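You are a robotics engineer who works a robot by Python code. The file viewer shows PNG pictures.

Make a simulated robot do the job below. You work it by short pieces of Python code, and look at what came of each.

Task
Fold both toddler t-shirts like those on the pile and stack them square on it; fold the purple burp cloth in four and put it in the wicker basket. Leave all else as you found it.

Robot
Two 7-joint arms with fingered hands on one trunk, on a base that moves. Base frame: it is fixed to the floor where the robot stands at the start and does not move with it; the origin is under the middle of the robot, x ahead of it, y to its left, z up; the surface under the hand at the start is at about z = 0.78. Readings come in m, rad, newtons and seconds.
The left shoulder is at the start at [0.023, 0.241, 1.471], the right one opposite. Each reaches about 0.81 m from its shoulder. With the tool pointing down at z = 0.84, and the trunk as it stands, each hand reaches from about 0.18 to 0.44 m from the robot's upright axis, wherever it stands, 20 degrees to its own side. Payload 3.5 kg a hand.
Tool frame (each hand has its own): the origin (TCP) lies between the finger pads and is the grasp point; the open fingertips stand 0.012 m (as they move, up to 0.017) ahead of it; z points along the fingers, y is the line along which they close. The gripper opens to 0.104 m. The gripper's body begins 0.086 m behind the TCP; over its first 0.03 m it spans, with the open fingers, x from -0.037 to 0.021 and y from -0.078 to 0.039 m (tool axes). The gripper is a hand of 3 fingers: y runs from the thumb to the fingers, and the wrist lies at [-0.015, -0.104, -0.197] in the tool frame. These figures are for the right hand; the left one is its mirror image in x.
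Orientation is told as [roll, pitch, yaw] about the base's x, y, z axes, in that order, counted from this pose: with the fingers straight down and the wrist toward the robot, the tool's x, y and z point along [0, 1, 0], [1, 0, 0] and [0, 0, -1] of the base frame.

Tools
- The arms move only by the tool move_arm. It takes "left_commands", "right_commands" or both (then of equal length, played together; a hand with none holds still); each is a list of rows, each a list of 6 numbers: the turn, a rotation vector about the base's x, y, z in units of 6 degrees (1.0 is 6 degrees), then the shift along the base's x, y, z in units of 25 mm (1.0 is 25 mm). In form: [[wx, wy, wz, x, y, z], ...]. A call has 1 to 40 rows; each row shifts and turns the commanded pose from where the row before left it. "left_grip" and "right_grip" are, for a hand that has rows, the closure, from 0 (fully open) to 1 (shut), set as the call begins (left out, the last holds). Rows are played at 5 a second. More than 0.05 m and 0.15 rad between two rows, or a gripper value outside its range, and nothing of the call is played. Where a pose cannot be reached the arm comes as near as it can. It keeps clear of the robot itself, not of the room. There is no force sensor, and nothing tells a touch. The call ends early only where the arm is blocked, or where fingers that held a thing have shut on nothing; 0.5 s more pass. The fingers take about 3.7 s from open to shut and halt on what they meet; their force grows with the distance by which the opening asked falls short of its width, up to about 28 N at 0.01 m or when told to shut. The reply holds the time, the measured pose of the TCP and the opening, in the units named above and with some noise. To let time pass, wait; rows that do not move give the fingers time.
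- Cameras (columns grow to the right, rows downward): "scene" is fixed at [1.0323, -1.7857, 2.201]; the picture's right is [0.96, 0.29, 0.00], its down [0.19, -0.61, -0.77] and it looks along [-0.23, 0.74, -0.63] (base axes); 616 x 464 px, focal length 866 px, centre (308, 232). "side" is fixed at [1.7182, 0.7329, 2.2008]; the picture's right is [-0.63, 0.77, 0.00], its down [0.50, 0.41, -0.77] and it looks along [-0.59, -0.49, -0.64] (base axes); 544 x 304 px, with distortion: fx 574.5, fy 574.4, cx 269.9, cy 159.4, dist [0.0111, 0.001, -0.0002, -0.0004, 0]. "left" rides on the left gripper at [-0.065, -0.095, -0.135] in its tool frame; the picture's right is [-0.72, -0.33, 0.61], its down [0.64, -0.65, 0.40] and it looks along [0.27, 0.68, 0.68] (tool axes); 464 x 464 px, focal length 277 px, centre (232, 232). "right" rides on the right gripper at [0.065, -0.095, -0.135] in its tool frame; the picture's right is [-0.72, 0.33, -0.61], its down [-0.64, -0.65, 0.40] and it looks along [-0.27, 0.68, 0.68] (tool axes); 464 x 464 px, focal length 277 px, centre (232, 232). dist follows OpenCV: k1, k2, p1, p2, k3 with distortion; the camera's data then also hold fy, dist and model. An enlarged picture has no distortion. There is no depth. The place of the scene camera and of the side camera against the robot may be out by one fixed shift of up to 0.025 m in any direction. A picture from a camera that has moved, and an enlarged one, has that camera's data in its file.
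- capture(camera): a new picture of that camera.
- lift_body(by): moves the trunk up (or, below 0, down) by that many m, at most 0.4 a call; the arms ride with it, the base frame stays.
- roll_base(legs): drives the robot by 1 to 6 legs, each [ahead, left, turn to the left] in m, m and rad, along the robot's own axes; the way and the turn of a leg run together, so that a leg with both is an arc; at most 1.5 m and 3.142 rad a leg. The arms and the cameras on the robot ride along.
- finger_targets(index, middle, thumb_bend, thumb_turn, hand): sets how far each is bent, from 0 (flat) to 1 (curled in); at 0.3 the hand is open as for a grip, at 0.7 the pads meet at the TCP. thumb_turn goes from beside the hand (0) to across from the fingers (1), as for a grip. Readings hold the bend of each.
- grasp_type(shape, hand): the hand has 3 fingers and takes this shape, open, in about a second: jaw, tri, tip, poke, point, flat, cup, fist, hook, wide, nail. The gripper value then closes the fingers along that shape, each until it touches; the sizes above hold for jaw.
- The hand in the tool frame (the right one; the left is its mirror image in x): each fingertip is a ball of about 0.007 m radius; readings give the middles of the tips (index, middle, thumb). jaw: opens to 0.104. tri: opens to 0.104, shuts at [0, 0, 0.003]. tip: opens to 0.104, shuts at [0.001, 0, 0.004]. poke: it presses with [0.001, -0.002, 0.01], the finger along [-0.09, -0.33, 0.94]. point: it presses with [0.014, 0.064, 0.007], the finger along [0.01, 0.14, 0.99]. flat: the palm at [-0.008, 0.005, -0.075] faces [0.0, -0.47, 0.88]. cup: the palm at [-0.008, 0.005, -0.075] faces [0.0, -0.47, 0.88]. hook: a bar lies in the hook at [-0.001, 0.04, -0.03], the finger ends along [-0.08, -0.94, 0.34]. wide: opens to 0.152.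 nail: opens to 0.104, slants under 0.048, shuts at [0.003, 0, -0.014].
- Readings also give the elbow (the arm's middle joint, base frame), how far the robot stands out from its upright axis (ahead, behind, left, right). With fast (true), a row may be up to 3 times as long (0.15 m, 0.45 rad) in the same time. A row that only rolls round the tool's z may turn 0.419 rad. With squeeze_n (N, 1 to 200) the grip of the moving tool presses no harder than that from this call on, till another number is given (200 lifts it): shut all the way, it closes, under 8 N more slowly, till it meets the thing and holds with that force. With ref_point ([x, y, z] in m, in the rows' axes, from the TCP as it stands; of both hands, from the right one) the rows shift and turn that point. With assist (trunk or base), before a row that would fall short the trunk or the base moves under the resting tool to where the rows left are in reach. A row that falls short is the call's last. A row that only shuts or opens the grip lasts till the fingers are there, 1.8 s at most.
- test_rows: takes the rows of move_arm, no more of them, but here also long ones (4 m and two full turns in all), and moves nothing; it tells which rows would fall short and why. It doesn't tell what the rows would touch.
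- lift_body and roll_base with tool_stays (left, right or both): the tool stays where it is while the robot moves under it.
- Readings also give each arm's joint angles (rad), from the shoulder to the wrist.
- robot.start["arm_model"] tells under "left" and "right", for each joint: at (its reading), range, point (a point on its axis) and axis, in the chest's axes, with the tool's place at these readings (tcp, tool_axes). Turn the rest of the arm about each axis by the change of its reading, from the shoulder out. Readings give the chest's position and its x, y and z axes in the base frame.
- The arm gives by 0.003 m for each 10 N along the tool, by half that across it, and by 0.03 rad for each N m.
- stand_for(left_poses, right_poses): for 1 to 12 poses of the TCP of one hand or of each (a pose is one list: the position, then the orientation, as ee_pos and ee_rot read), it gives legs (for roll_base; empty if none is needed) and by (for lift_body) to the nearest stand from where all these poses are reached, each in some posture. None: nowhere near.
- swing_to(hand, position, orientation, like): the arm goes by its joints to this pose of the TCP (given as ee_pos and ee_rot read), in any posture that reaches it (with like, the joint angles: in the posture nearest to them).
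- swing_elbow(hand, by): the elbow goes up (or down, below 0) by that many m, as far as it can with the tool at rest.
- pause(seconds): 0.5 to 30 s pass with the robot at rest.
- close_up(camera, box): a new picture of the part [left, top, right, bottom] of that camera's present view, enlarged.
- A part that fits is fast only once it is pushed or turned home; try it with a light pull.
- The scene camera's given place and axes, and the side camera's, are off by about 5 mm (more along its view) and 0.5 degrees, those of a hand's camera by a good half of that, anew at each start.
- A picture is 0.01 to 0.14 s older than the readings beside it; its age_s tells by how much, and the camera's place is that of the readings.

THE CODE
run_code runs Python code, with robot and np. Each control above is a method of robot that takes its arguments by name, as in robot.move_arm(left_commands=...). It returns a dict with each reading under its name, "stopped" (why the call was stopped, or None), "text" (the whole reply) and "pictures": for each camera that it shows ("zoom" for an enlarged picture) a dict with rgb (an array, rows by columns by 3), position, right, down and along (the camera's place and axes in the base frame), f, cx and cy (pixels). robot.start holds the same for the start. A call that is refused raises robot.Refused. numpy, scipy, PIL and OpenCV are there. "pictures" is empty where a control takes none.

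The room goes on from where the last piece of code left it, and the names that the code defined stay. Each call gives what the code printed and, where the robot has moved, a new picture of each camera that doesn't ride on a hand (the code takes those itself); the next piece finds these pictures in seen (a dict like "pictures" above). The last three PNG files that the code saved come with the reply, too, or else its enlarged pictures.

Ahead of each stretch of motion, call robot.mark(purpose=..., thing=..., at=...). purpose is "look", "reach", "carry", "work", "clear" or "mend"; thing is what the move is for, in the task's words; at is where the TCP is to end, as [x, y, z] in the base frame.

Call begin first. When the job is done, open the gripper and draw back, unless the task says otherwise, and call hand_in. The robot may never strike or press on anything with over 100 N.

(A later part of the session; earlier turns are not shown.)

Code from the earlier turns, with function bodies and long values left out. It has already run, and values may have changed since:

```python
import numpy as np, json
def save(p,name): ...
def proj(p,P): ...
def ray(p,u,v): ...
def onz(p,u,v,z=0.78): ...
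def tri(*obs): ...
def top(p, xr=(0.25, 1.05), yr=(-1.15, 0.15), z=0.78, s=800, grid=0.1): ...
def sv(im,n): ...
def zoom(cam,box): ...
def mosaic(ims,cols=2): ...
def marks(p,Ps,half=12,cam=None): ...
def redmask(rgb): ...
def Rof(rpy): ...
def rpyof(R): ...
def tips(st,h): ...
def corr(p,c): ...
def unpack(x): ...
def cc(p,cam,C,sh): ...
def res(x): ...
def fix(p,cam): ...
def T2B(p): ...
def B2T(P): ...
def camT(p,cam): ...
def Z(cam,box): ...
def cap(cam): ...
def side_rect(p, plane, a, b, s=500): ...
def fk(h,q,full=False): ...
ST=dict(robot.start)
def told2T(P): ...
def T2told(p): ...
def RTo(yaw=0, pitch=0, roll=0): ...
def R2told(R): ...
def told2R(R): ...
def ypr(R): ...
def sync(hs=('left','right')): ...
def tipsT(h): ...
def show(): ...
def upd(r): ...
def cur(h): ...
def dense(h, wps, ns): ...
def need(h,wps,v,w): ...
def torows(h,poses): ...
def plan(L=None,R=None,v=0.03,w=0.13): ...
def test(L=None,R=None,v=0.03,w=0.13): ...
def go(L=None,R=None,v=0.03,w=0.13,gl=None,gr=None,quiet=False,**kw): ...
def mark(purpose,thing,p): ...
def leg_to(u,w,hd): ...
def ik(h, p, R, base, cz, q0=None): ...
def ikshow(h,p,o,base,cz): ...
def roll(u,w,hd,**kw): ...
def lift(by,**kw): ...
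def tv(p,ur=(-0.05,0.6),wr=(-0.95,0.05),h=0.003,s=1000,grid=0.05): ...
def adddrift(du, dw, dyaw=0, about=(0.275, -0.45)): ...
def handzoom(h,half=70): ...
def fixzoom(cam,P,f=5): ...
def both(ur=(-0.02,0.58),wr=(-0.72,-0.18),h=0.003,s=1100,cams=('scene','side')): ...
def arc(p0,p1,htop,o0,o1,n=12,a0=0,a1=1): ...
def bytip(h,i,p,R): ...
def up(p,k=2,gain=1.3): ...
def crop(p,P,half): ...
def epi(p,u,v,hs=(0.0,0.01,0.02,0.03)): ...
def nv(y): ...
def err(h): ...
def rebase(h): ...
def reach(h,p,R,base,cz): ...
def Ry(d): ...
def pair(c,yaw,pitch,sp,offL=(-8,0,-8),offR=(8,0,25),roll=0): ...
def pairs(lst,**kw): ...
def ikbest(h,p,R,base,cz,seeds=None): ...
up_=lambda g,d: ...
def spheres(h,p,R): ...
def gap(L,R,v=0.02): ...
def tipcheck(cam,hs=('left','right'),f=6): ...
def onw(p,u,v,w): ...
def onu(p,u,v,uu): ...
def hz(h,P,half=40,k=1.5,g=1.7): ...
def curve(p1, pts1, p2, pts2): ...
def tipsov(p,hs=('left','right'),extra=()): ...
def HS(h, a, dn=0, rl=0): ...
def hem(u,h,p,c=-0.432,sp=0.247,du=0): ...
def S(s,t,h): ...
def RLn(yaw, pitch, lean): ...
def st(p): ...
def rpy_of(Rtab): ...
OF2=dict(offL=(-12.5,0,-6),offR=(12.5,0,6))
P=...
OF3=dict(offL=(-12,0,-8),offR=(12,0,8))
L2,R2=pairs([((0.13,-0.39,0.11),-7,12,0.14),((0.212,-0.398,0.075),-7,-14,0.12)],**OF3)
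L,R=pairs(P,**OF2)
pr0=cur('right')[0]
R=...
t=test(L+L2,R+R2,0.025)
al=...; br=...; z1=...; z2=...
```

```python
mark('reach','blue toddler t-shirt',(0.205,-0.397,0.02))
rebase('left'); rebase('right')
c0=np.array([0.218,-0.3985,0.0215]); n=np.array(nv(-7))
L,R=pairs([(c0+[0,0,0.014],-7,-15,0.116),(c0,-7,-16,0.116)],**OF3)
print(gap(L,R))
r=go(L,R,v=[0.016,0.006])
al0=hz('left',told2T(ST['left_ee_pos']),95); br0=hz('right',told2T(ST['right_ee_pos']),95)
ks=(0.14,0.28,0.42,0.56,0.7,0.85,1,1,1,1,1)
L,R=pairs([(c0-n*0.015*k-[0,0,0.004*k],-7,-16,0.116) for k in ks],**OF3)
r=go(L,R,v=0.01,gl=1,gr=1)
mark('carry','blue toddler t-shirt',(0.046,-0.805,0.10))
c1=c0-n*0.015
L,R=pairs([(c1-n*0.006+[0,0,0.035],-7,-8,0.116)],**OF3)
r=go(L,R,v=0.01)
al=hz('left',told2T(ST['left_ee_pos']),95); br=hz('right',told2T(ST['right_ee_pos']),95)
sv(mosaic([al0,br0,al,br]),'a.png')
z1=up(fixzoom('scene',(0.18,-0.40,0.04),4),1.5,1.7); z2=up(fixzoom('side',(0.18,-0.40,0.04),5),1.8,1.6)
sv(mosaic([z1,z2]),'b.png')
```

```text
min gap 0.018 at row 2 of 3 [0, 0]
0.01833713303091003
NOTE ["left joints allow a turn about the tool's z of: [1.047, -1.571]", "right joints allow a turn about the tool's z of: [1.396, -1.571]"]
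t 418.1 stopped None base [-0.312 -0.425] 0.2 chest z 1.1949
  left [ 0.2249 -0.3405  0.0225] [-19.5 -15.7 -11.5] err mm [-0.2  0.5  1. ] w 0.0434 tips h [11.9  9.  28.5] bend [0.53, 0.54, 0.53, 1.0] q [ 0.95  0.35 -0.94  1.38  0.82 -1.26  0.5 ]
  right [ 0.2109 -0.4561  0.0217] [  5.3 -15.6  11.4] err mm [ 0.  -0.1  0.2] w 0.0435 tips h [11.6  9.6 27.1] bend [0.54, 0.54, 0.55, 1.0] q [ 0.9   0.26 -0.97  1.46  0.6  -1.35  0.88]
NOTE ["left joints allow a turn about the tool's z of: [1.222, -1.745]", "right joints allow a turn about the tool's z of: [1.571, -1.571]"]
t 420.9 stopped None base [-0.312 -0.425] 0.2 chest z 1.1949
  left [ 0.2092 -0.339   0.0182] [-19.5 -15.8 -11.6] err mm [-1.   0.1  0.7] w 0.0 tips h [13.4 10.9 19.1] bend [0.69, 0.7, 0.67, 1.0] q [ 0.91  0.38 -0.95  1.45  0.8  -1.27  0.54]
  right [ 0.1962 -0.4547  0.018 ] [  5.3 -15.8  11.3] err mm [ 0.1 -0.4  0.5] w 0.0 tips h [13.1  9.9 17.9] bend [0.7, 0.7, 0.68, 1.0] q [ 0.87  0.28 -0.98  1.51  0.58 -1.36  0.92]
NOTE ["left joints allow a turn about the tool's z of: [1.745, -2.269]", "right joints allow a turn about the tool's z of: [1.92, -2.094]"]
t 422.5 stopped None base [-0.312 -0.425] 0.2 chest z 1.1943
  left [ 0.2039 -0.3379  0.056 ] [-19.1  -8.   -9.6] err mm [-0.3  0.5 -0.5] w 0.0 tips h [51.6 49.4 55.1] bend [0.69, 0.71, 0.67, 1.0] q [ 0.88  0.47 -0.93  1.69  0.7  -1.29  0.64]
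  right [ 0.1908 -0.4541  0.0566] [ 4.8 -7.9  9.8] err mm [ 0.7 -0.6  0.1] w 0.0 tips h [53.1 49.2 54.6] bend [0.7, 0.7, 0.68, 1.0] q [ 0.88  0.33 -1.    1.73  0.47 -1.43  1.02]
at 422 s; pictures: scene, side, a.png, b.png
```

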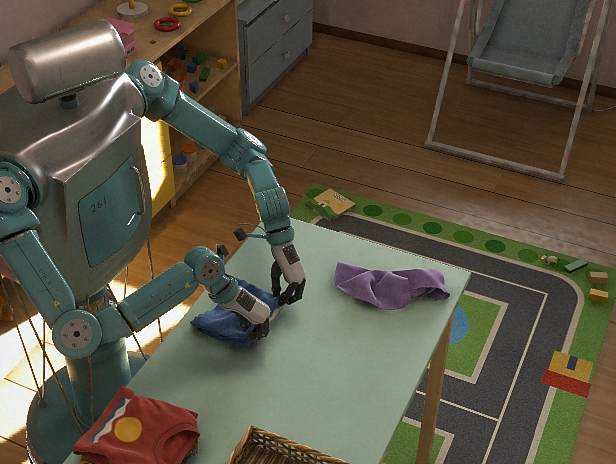

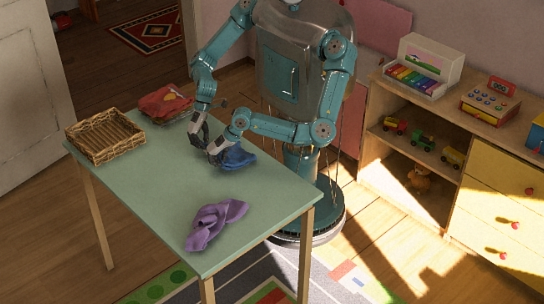

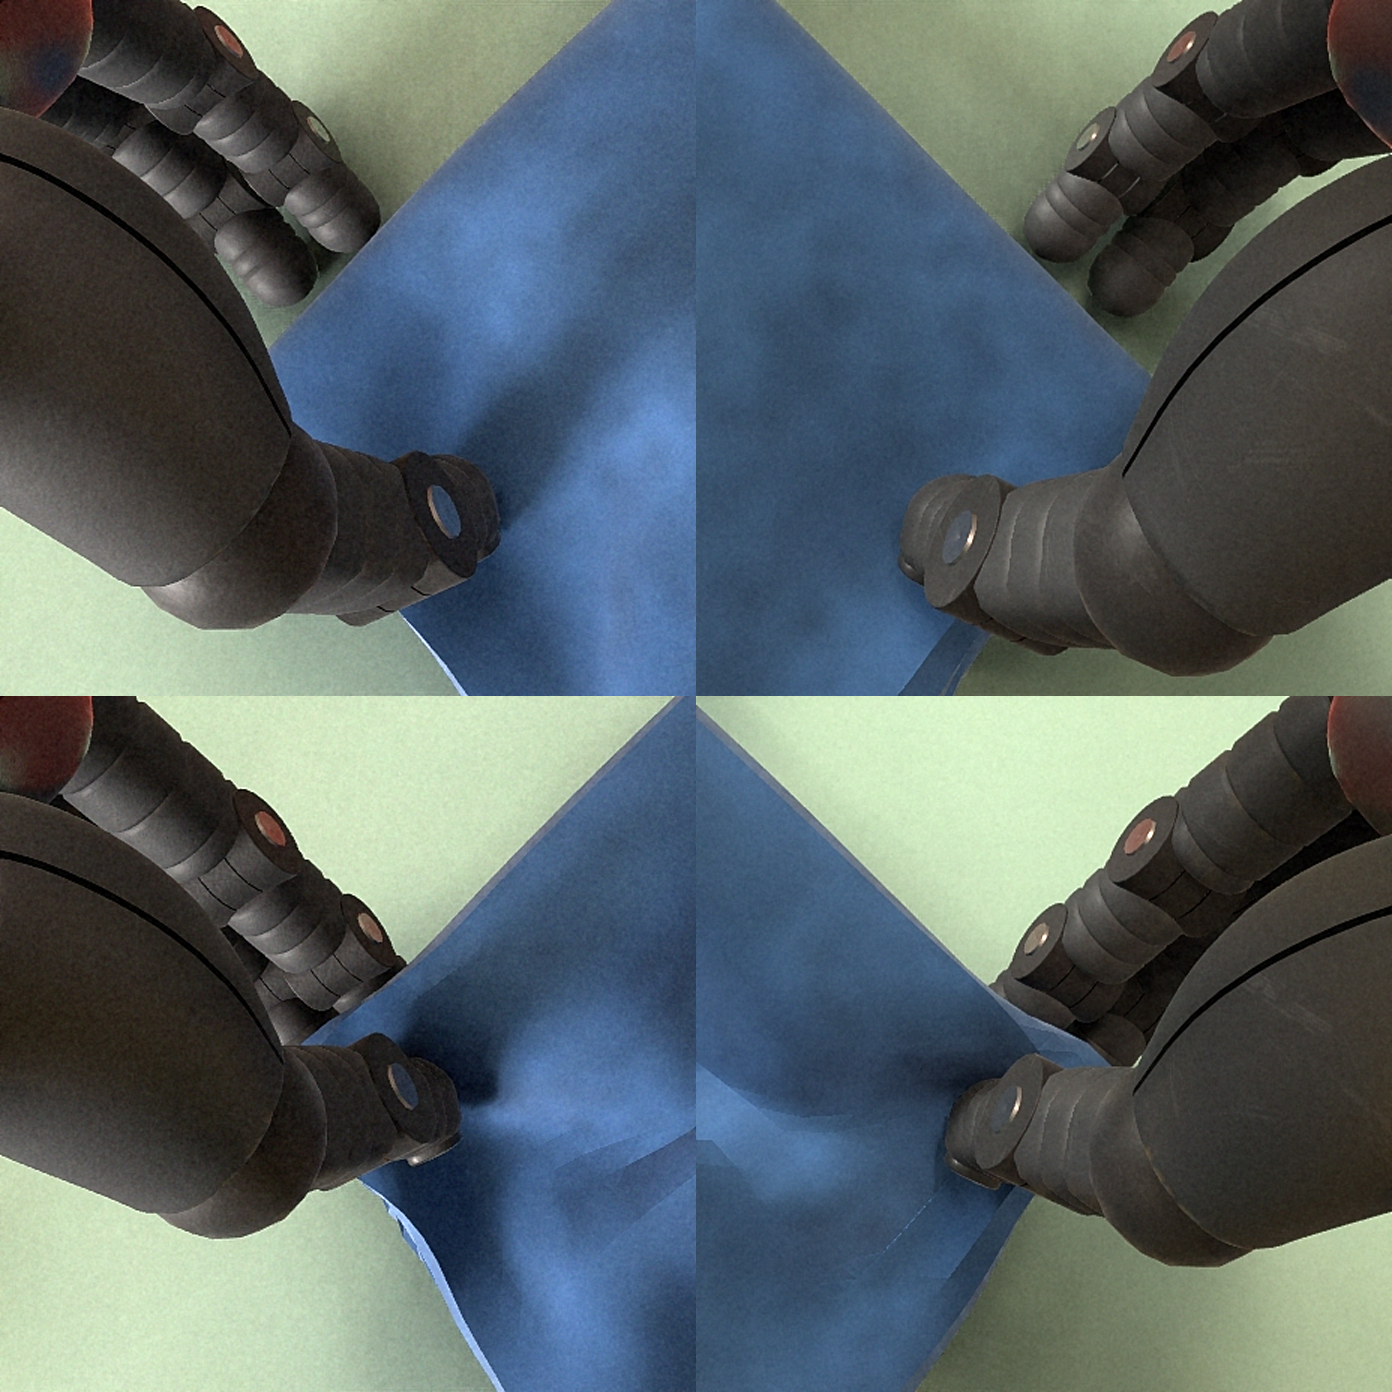

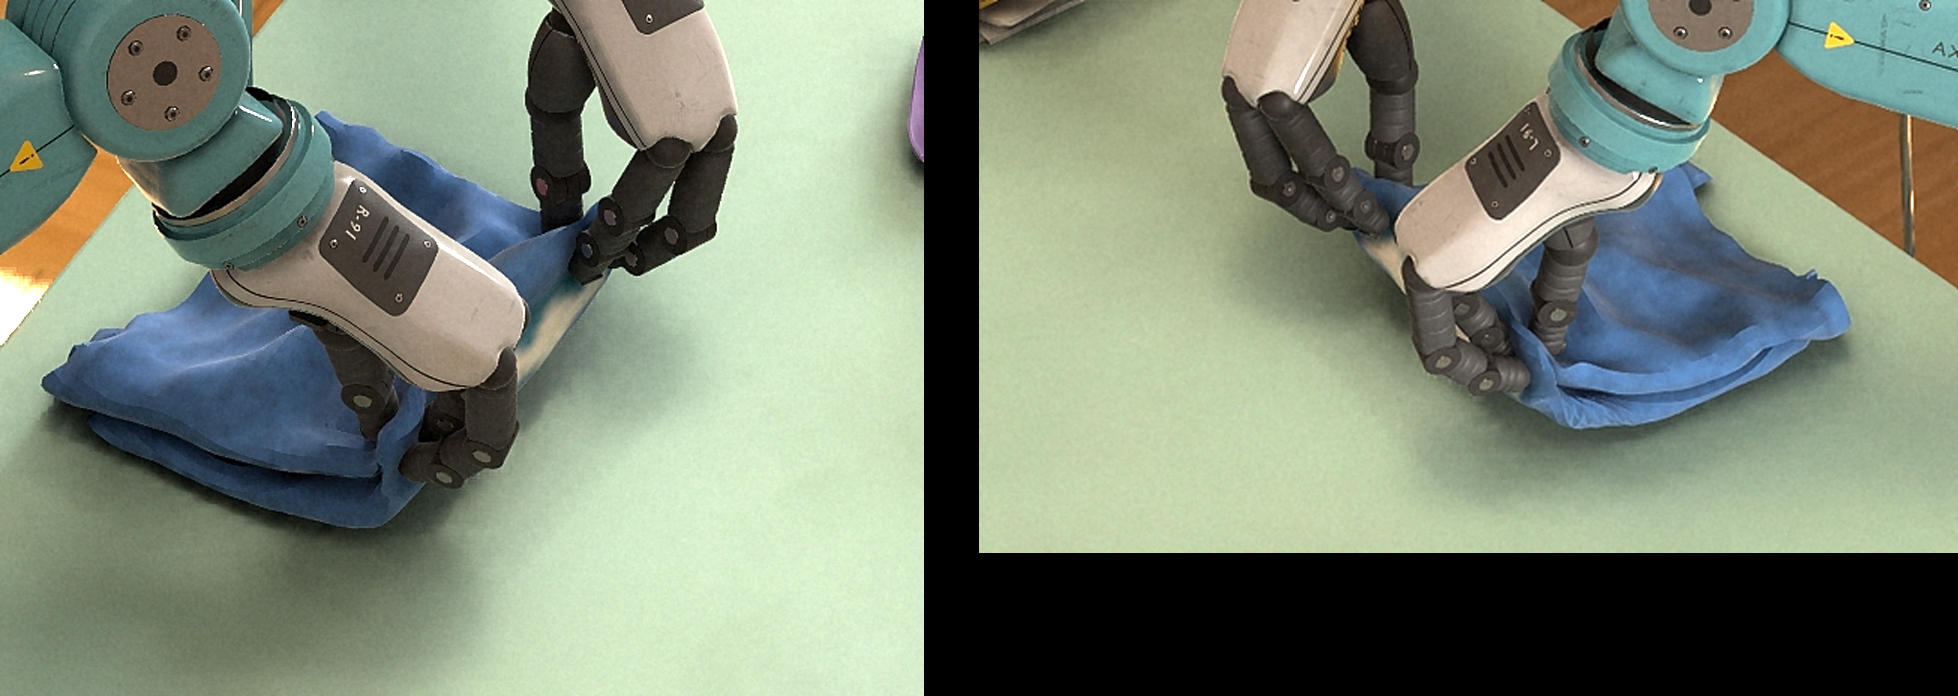

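```python
OF4=dict(offL=(-12,0,-10),offR=(12,0,10))
L,R=pairs([((0.185,-0.397,0.12),-6,5,0.117),((0.19,-0.40,0.19),-4,20,0.118),((0.235,-0.412,0.26),-2,34,0.119),((0.295,-0.425,0.30),0,42,0.119)],**OF4)
t=test(L,R,0.02); print(t['text'][:400].split('left fingertips')[0], gap(L,R))
if 'every row' in t['text'] and gap(L,R)>0.008:
    r=go(L,R,v=0.02)
    z1=up(fixzoom('scene',(0.28,-0.42,0.2),3.5),1.5,1.7); z2=up(fixzoom('side',(0.28,-0.42,0.2),4),1.8,1.6)
    sv(mosaic([z1,z2]),'b.png')
```

```text
TEST 17 every row is in reach
left fingertips at the last pose, as now bent (base frame): [[0.647, -0.472, 1.078], [0.652, -0.457, 1.079], [0.635, -0.461, 1.068]]
right fingertips at the last pose, as now bent (base frame): [[0.633, -0.576, 1.079], [0.636, -0.592, 1.078], [0.62, -0.584, 1.067]]
min gap 0.021 at row 0 of 17 [0, 0]
every row is in reach
 0.02116828727137511
min gap 0.021 at row 0 of 17 [0, 0]
NOTE ["left joints allow a turn about the tool's z of: [4.014, -1.745]", "right joints allow a turn about the tool's z of: [1.745, -4.014]"]
t 426.8 stopped None base [-0.312 -0.425] 0.2 chest z 1.1943
  left [ 0.2952 -0.3649  0.2996] [-15.9  40.8   0.5] err mm [ 0.2  0.6 -0.4] w 0.0 tips h [300.  299.  289.2] bend [0.68, 0.7, 0.67, 1.0] q [ 1.02  0.43 -0.86  2.    0.07 -1.18  0.83]
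  right [ 0.2957 -0.4851  0.2998] [15.7 40.6 -0.3] err mm [ 0.7 -0.6 -0.2] w 0.0 tips h [300.3 298.7 290.7] bend [0.69, 0.69, 0.68, 1.0] q [ 1.1   0.51 -0.96  2.01  0.1  -1.16  0.94]
at 428 s; pictures: scene, side, b.png
```

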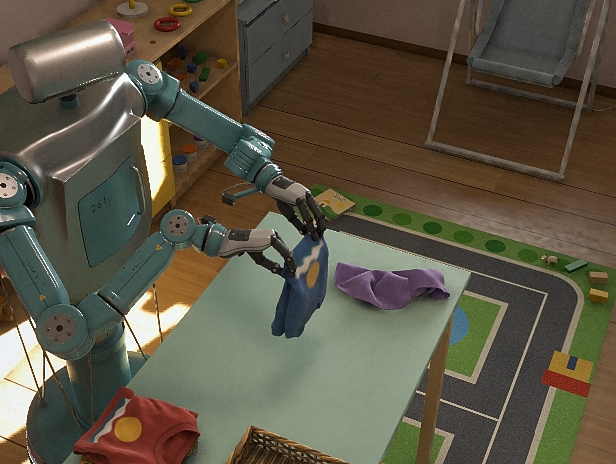

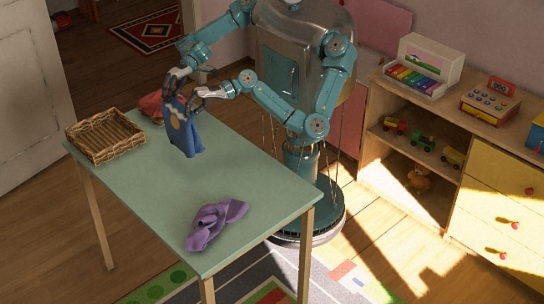

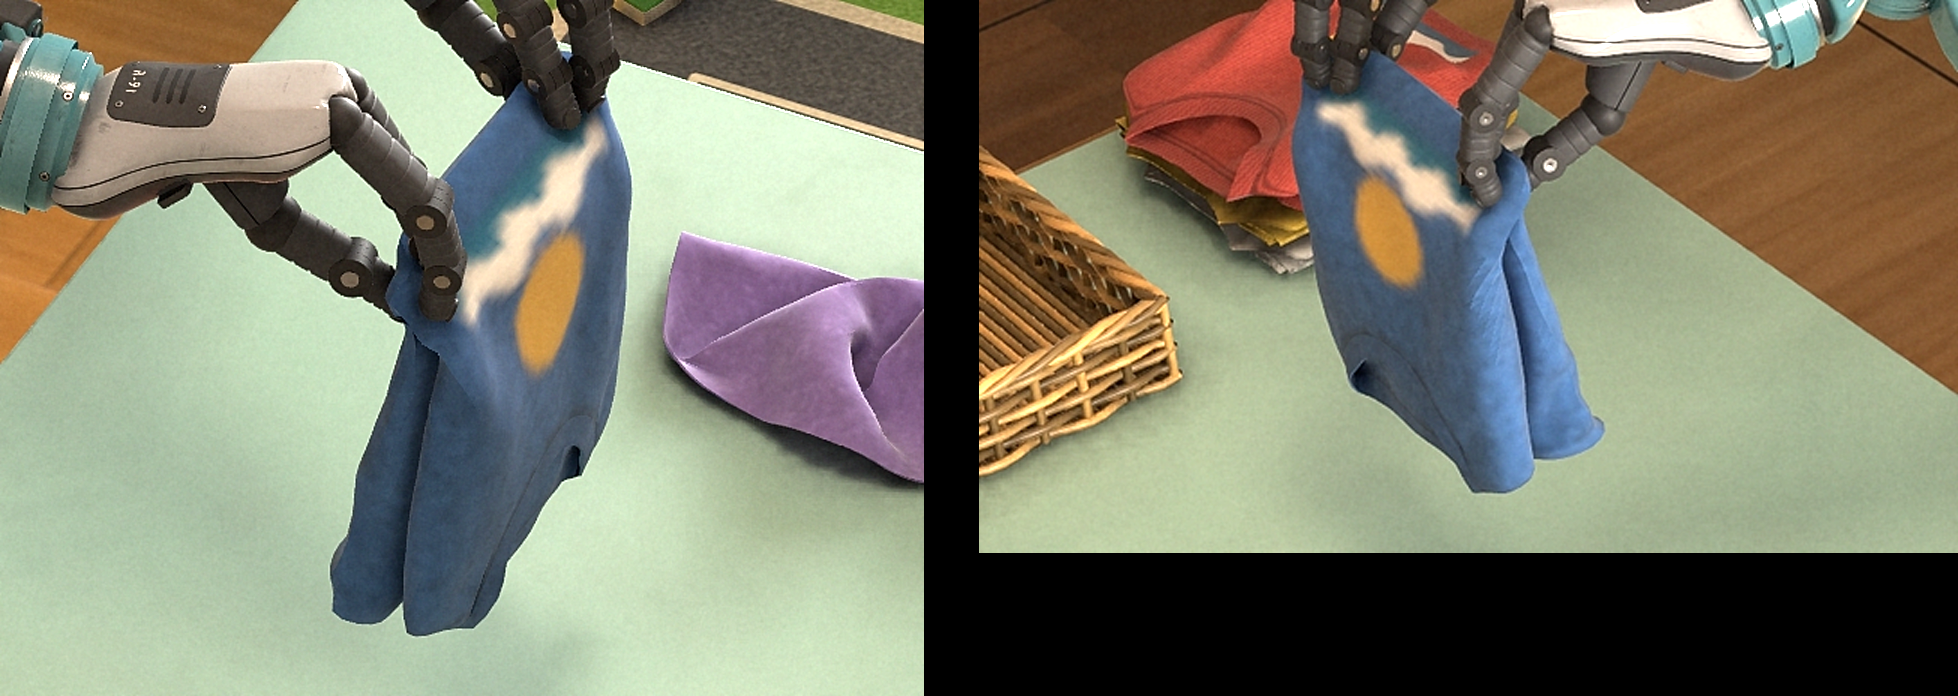

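```python
roll(-0.375,-0.805,0); sync()
z1=up(fixzoom('scene',(0.2,-0.8,0.15),3),1.5,1.7); z2=up(fixzoom('side',(0.2,-0.8,0.15),4),2,1.6)
sv(z1['rgb'],'a.png'); sv(z2['rgb'],'b.png')
sv(mosaic([tipcheck('scene'),tipcheck('side')]),'c.png')
```

```text
t 430.4 stopped None base [-0.375 -0.801] 0.4 chest z 1.1943
  left [ 0.2313 -0.7475  0.2996] [-15.9  40.8   0.6] err mm [0. 0. 0.] w 0.0 tips h [299.9 299.  289.2] bend [0.68, 0.7, 0.67, 1.0] q [ 1.02  0.43 -0.86  2.    0.07 -1.18  0.83]
  right [ 0.2319 -0.8678  0.2996] [15.8 40.6 -0.3] err mm [0. 0. 0.] w 0.0 tips h [300.1 298.5 290.5] bend [0.69, 0.69, 0.68, 1.0] q [ 1.1   0.51 -0.96  2.01  0.1  -1.16  0.94]
at 431 s; pictures: scene, side, a.png, b.png, c.png
```

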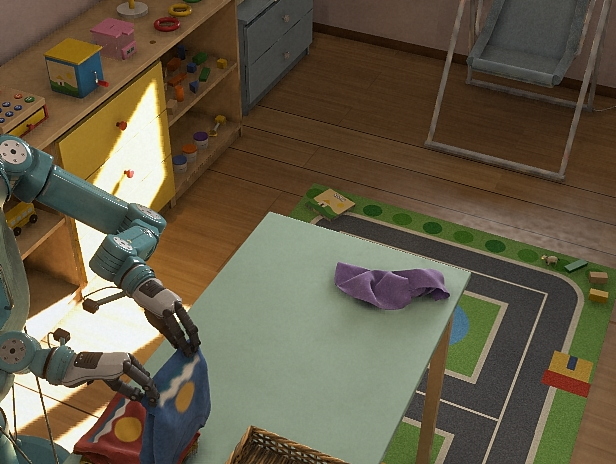

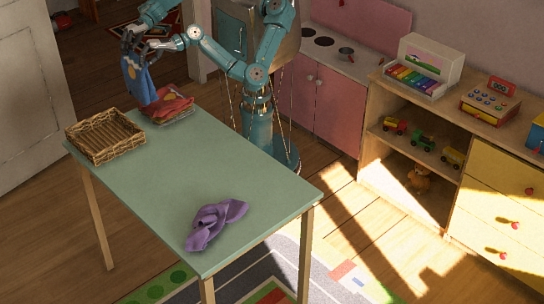

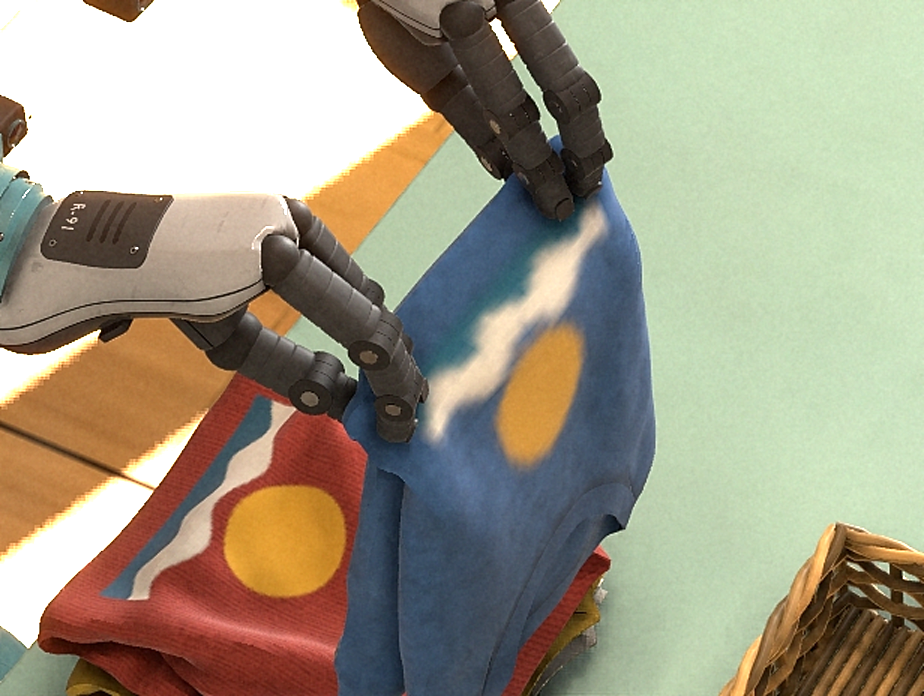

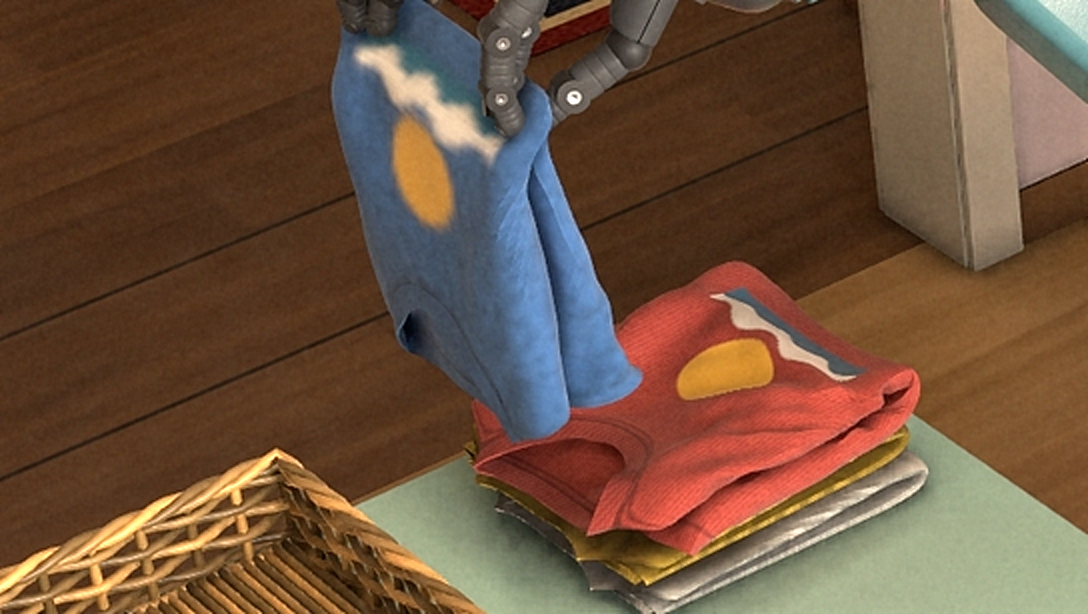

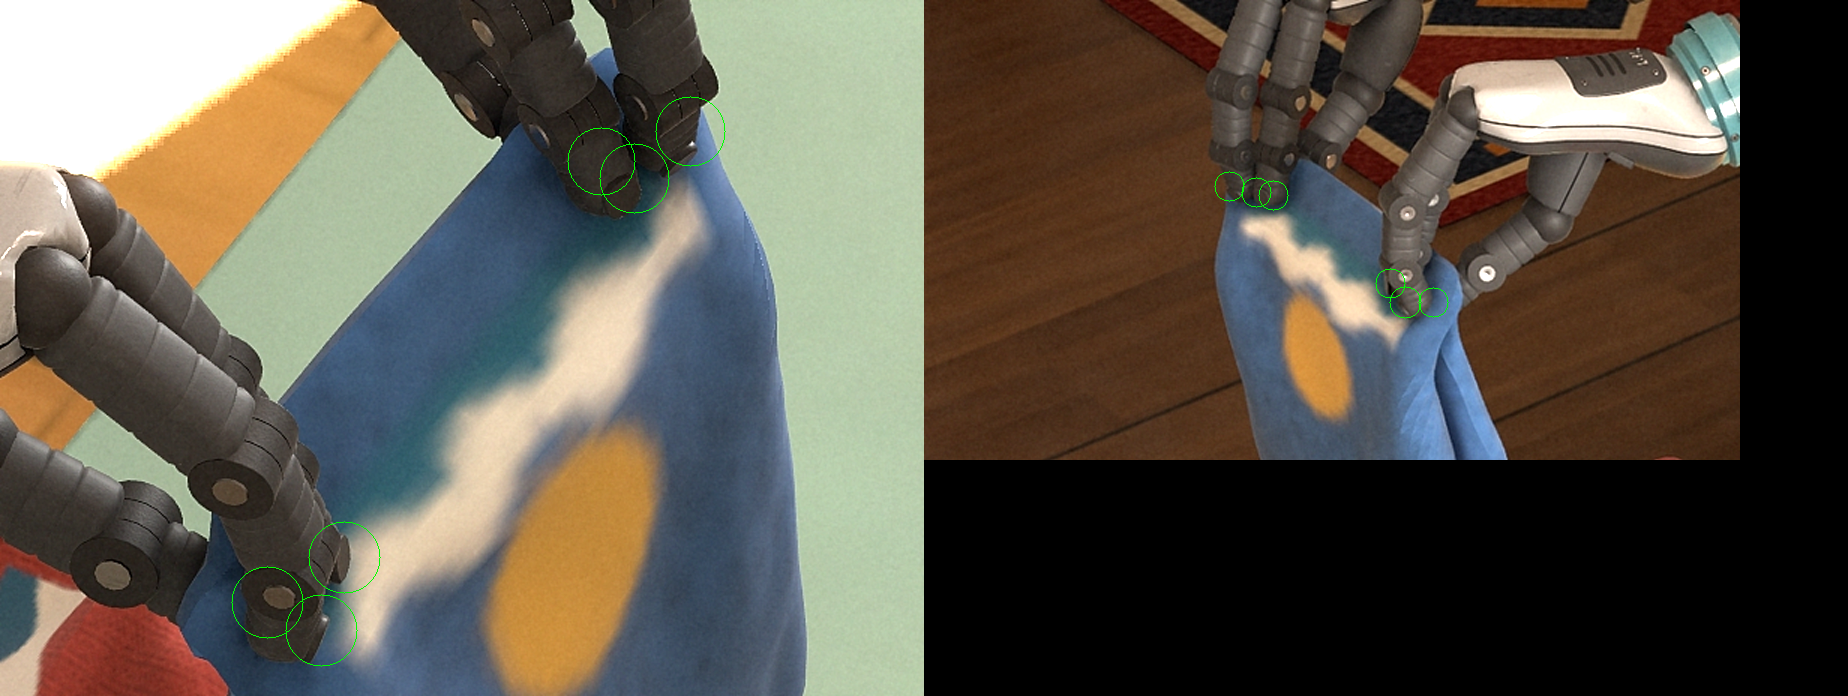

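```python
print('sun',tri((z1,540,395),(z2,423,170)),'neckL',tri((z1,622,528),(z2,512,441)),'wave L',tri((z1,598,205),(z2,490,160)),'wave R',tri((z1,435,440),(z2,355,52)))
print('red sun',tri((z1,285,540),(z2,725,370)))
print('red wave L',tri((z1,297,407),(z2,855,378)),'red wave R',tri((z1,138,598),(z2,712,295)))
print('hemL',epi(z2,642,380,(0.12,0.135,0.15)))
adddrift(-0.005,0); sync()
PB=[((0.245,-0.807,0.262),0,48,0.12),((0.245,-0.807,0.235),0,51,0.12),((0.215,-0.807,0.222),0,53,0.12),((0.18,-0.807,0.207),0,55,0.12),((0.135,-0.806,0.18),0,58,0.12)]
PC=[((0.095,-0.806,0.149),0,60,0.12),((0.066,-0.806,0.123),0,62,0.12),((0.048,-0.806,0.105),0,63,0.12)]
L,R=pairs(PB+PC+[((-0.003,-0.806,0.112),0,60,0.125)],**OF4)
t=test(L,R,0.014); print(t['text'][:600].split('left fingertips')[0], gap(L,R))
```

```text
sun (array([ 0.24977335, -0.80756277,  0.24683398]), [np.float64(0.00022140897567273852), np.float64(0.000221408975672749)]) neckL (array([ 0.24971859, -0.76210238,  0.11123502]), [np.float64(0.0008649136944943828), np.float64(0.0008649136944943032)]) wave L (array([ 0.24413187, -0.74246421,  0.2829212 ]), [np.float64(0.0043236126899601586), np.float64(0.004323612689960105)]) wave R (array([ 0.24420045, -0.86757558,  0.28409977]), [np.float64(0.0006887272895615931), np.float64(0.0006887272895618496)])
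red sun (array([ 0.10049031, -0.79997302,  0.06665895]), [np.float64(0.00023981955997547452), np.float64(0.00023981955997567838)])
red wave L (array([ 0.06336371, -0.73857574,  0.07211524]), [np.float64(0.003615663480457012), np.float64(0.0036156634804569276)]) red wave R (array([ 0.06704029, -0.85619975,  0.07338173]), [np.float64(0.0012671777773453857), np.float64(0.0012671777773453467)])
hemL [[ 0.1785 -0.7514  0.12  ]
 [ 0.19   -0.7316  0.135 ]
 [ 0.2015 -0.7118  0.15  ]]
TEST 29 every row is in reach
left fingertips at the last pose, as now bent (base frame): [[0.304, -0.806, 0.893], [0.31, -0.791, 0.894], [0.296, -0.796, 0.879]]
right fingertips at the last pose, as now bent (base frame): [[0.289, -0.914, 0.893], [0.292, -0.93, 0.894], [0.279, -0.921, 0.88]]
min gap 0.032 at row 2 of 22 [0, 0]
every row is in reach
 0.03213632500860224
at 431 s; pictures: scene, side
```

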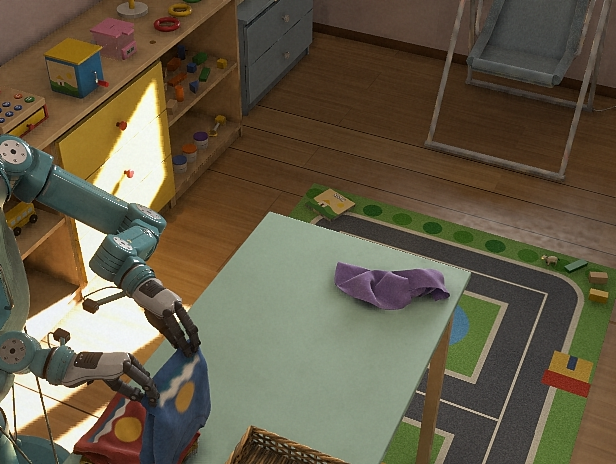

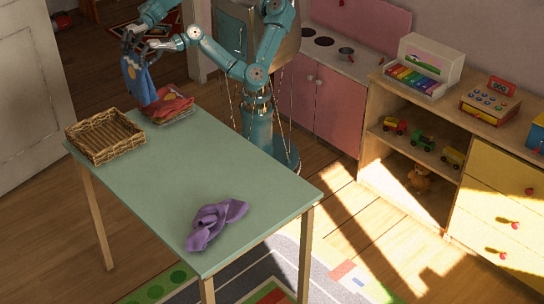

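```python
PB=[((0.243,-0.806,0.265),0,48,0.12),((0.243,-0.806,0.24),0,51,0.12),((0.212,-0.806,0.227),0,53,0.12),((0.175,-0.806,0.209),0,55,0.12),((0.132,-0.806,0.182),0,58,0.12)]
L,R=pairs(PB,**OF4)
r=go(L,R,v=0.014)
z1=up(fixzoom('scene',(0.15,-0.8,0.1),3),1.3,1.7); z2=up(fixzoom('side',(0.15,-0.8,0.1),4),1.8,1.6)
sv(mosaic([z1,z2]),'a.png')
l=cap('left'); rr=cap('right'); sv(mosaic([up(l,1.5,1.9),up(rr,1.5,1.9)]),'b.png')
```

```text
NOTE ["left joints allow a turn about the tool's z of: [2.269, -0.873]", "right joints allow a turn about the tool's z of: [1.222, -2.269]"]
t 434.6 stopped None base [-0.38  -0.801] 0.4 chest z 1.1938
  left [ 0.1318 -0.7463  0.1821] [-21.9  55.9   8.3] err mm [-0.2 -0.3  0.1] w 0.0 tips h [184.1 184.  170.9] bend [0.66, 0.7, 0.67, 1.0] q [ 0.41  0.49 -0.92  2.13 -0.84 -0.82  1.14]
  right [ 0.1317 -0.8658  0.182 ] [21.4 55.8 -7.9] err mm [-0.3  0.2  0. ] w 0.0 tips h [184.1 183.8 171.4] bend [0.68, 0.69, 0.68, 1.0] q [ 0.52  0.57 -1.05  2.14 -0.85 -0.93  1.26]
at 435 s; pictures: scene, side, a.png, b.png
```

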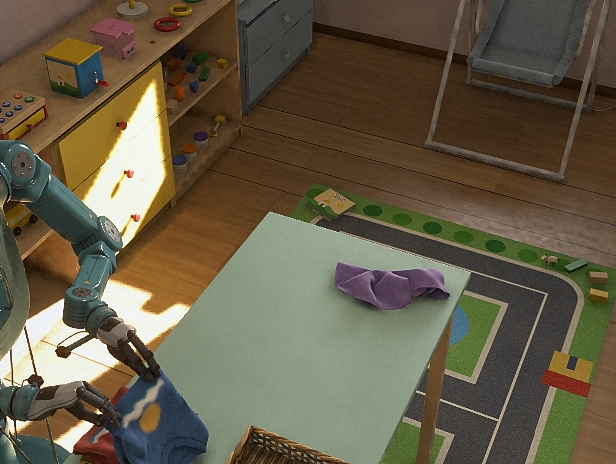

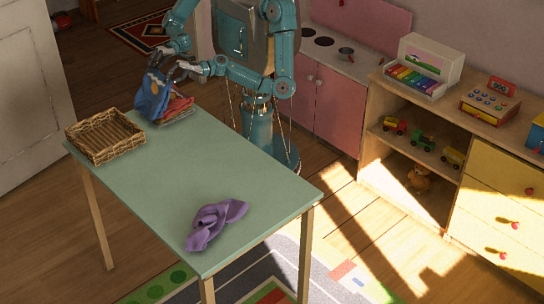

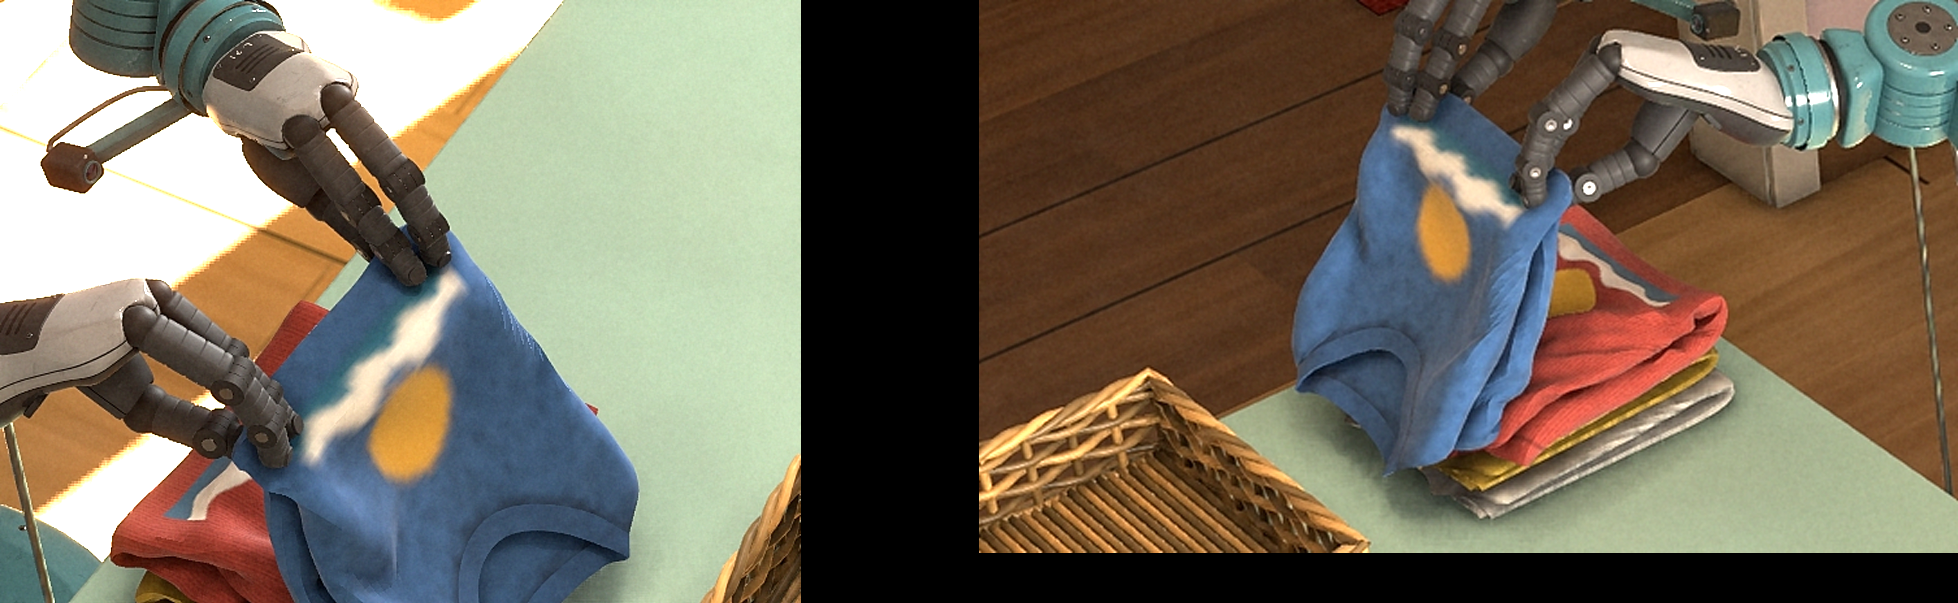

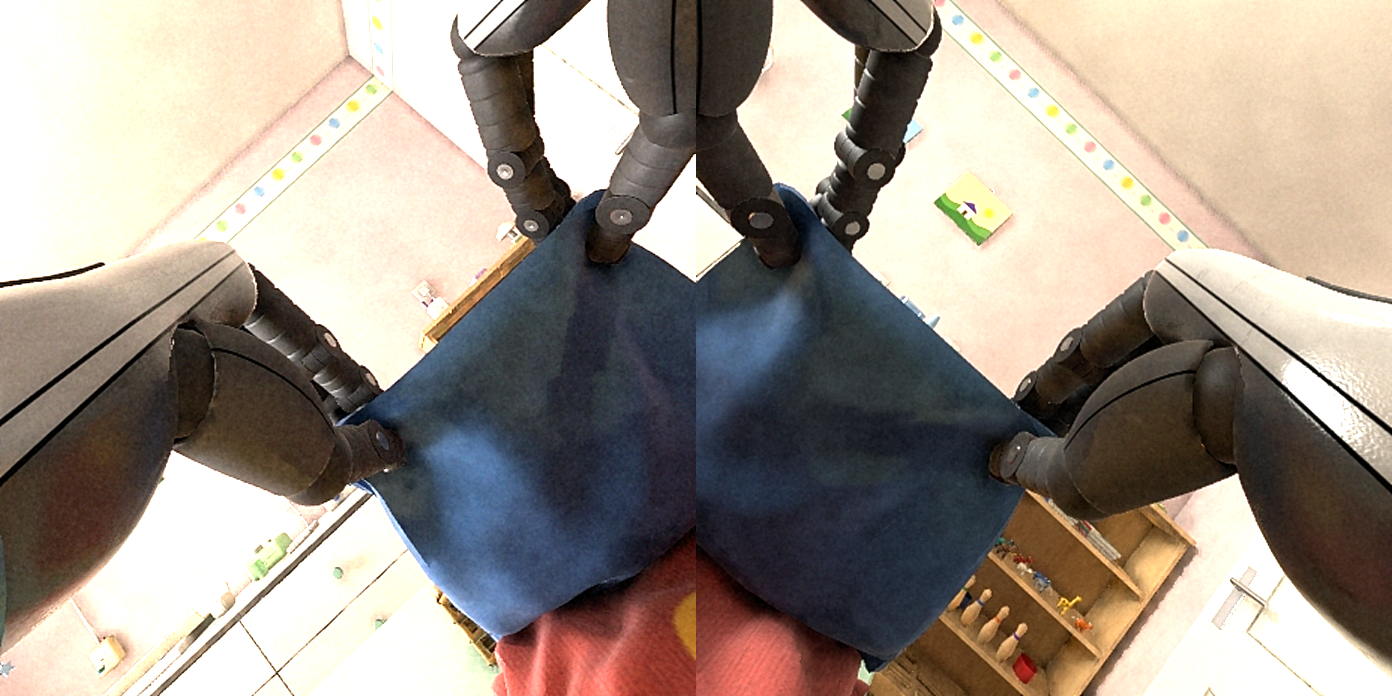

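```python
L,R=pairs(PC,**OF4)
r=go(L,R,v=0.012)
z1=up(fixzoom('scene',(0.15,-0.8,0.1),3),1.3,1.7); z2=up(fixzoom('side',(0.15,-0.8,0.07),4),1.8,1.6)
sv(mosaic([z1,z2]),'a.png')
l=cap('left'); rr=cap('right'); sv(mosaic([up(l,1.5,1.9),up(rr,1.5,1.9)]),'b.png')
sv(mosaic([tv(z1,(0.0,0.3),(-0.96,-0.66),0.08,1800,0.025),tv(z2,(0.0,0.3),(-0.96,-0.66),0.08,1800,0.025)]),'c.png')
```

```text
NOTE ["left joints allow a turn about the tool's z of: [4.887, -1.222]", "right joints allow a turn about the tool's z of: [1.396, -4.887]"]
t 437.6 stopped None base [-0.38  -0.801] 0.4 chest z 1.194
  left [ 0.0479 -0.747   0.1054] [-25.1  60.6  12.3] err mm [-0.1 -1.   0.4] w 0.0 tips h [107.9 108.1  94. ] bend [0.66, 0.7, 0.67, 1.0] q [ 0.1   0.51 -1.    2.03 -1.52 -0.8   1.6 ]
  right [ 0.048  -0.8659  0.1054] [ 24.7  60.6 -11.9] err mm [0.  0.1 0.4] w 0.0 tips h [108.  108.1  94.5] bend [0.68, 0.68, 0.68, 1.0] q [ 0.25  0.59 -1.17  2.04 -1.45 -0.96  1.62]
at 440 s; pictures: scene, side, a.png, b.png, c.png
```

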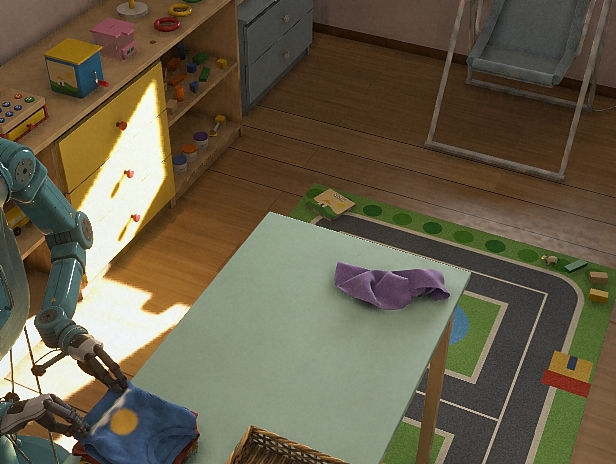

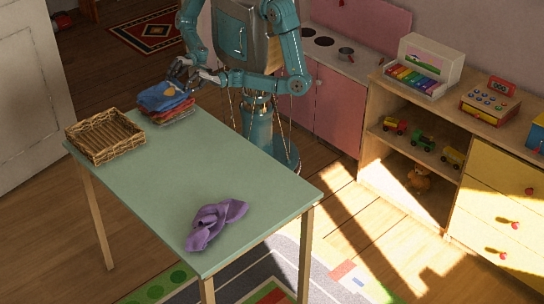

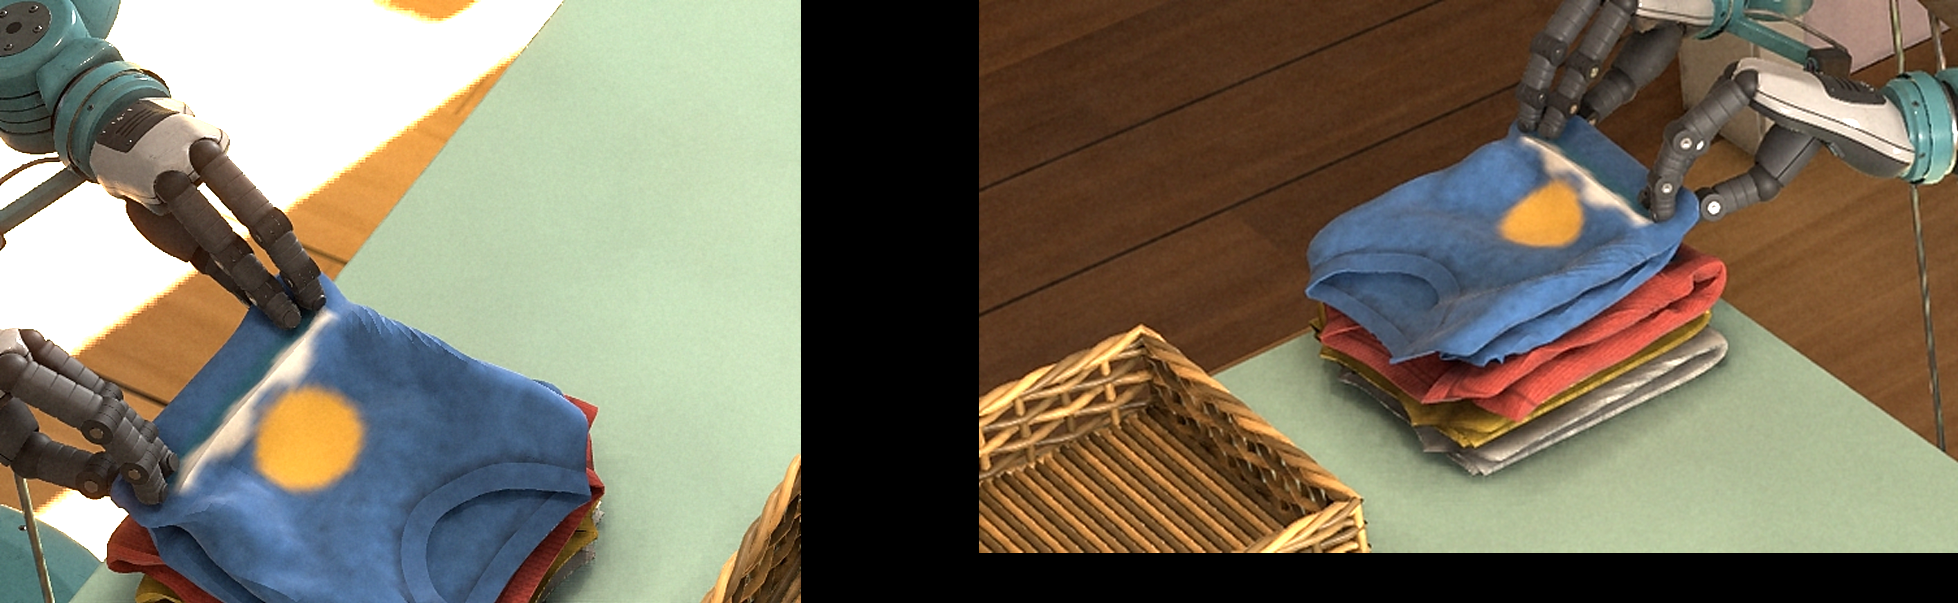

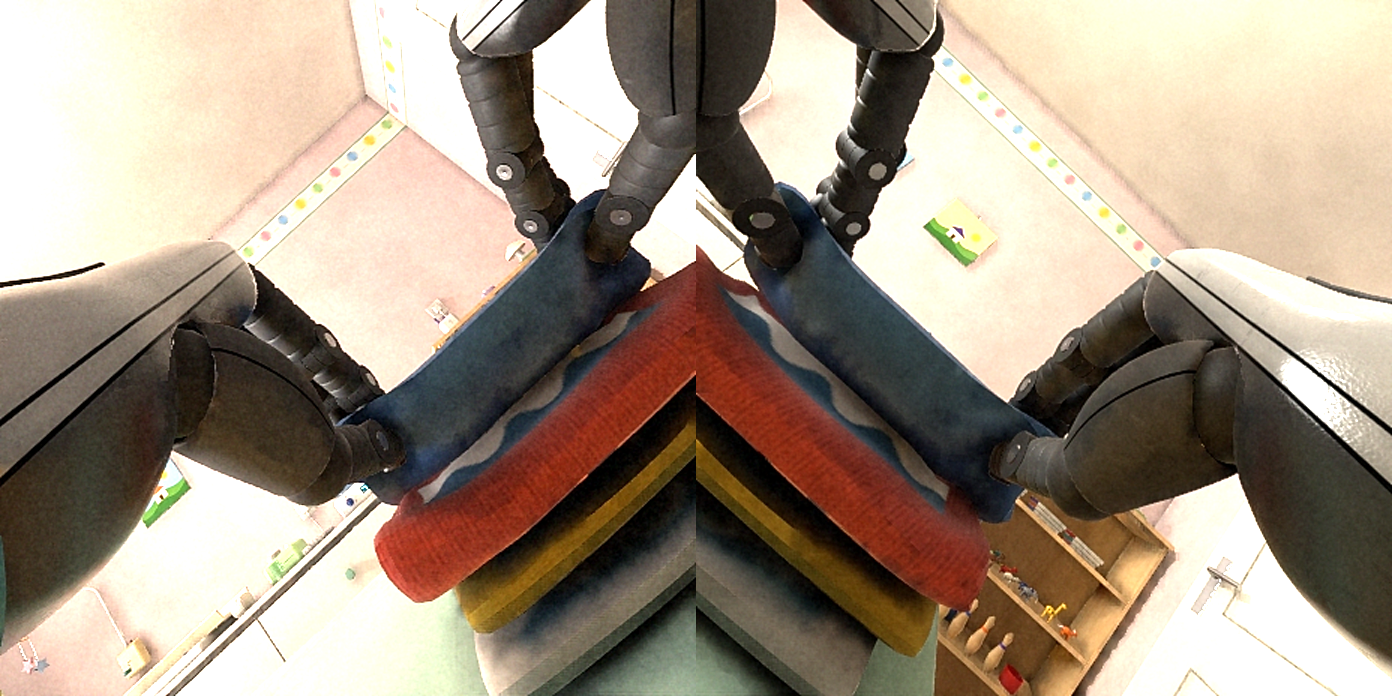

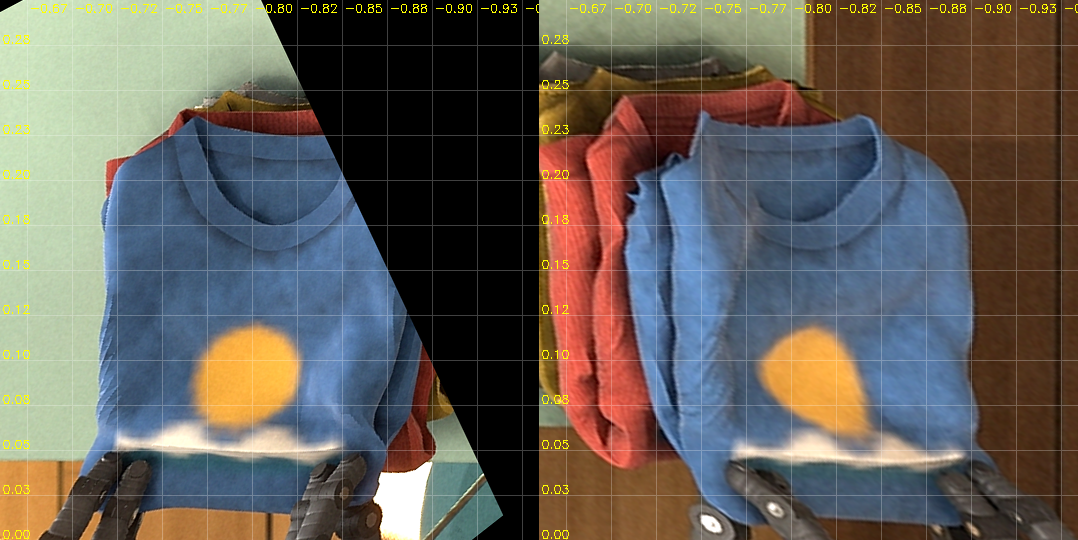

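```python
L,R=pairs([((0.047,-0.8055,0.097),0,63,0.12)],**OF4)
r=go(L,R,v=0.005,quiet=True)
mark('clear','blue toddler t-shirt',(-0.01,-0.806,0.11))
P=[((0.047,-0.8055,0.099),0,63,0.12),((0.047,-0.8055,0.102),0,63,0.12),((0.046,-0.8055,0.104),0,63,0.12),((0.04,-0.8055,0.104),0,63,0.12),((0.02,-0.8055,0.103),0,62,0.12),((-0.003,-0.8055,0.108),0,60,0.125)]
L,R=pairs(P,**OF4)
t=test(L,R,0.008); print(t['text'][:100], gap(L,R))
if 'every row' in t['text']:
    r=go(L,R,v=0.008,gl=0.72,gr=0.72)
z1=up(fixzoom('scene',(0.15,-0.8,0.1),3),1.3,1.7); z2=up(fixzoom('side',(0.14,-0.8,0.06),5),1.8,1.6)
sv(mosaic([z1,z2]),'a.png')
l=cap('left'); rr=cap('right'); sv(mosaic([up(l,1.5,1.9),up(rr,1.5,1.9)]),'b.png')
sv(mosaic([tv(z1,(0.0,0.3),(-0.96,-0.66),0.085,1800,0.025),tv(z2,(0.0,0.3),(-0.96,-0.66),0.085,1800,0.025)]),'c.png')
```

```text
NOTE ["left joints allow a turn about the tool's z of: [4.712, -1.222]", "right joints allow a turn about the tool's z of: [1.396, -4.712]"]
TEST 10 every row is in reach
left fingertips at the last pose, as now bent (base frame): [[0.304, -0.806, 0.889], [0.31, -0.792, 0.89], [0.296, -0.798, 0.876]]
right fingertips at the last pose, as now bent (base frame): [[0.29, -0.914, 0.889], [0.292, -0.93, 0.89], [0.28, -0.922, 0.876]]
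min gap 0.032 at row 0 of 8 [0, 0]
every row is in reach
left fingertips at the last pose, as now bent (base frame): [[0.304, -0.806, 0 0.03213632500860224
NOTE ["left joints allow a turn about the tool's z of: [3.665, -0.524]", "right joints allow a turn about the tool's z of: [0.524, -3.665]"]
t 447.8 stopped None base [-0.38  -0.801] 0.4 chest z 1.194
  left [-0.0022 -0.7434  0.1083] [-23.2  57.9  10.1] err mm [ 0.8 -0.4  0.3] w 0.0293 tips h [123.5 126.2  87.4] bend [0.59, 0.58, 0.59, 1.0] q [-0.02  0.56 -1.02  2.17 -1.53 -0.85  1.52]
  right [-0.0024 -0.8686  0.1083] [22.7 58.1 -9.5] err mm [ 0.6 -0.6  0.3] w 0.0308 tips h [124.7 126.   87.1] bend [0.59, 0.59, 0.58, 1.0] q [ 0.13  0.63 -1.2   2.17 -1.48 -1.02  1.55]
at 448 s; pictures: scene, side, a.png, b.png, c.png
```

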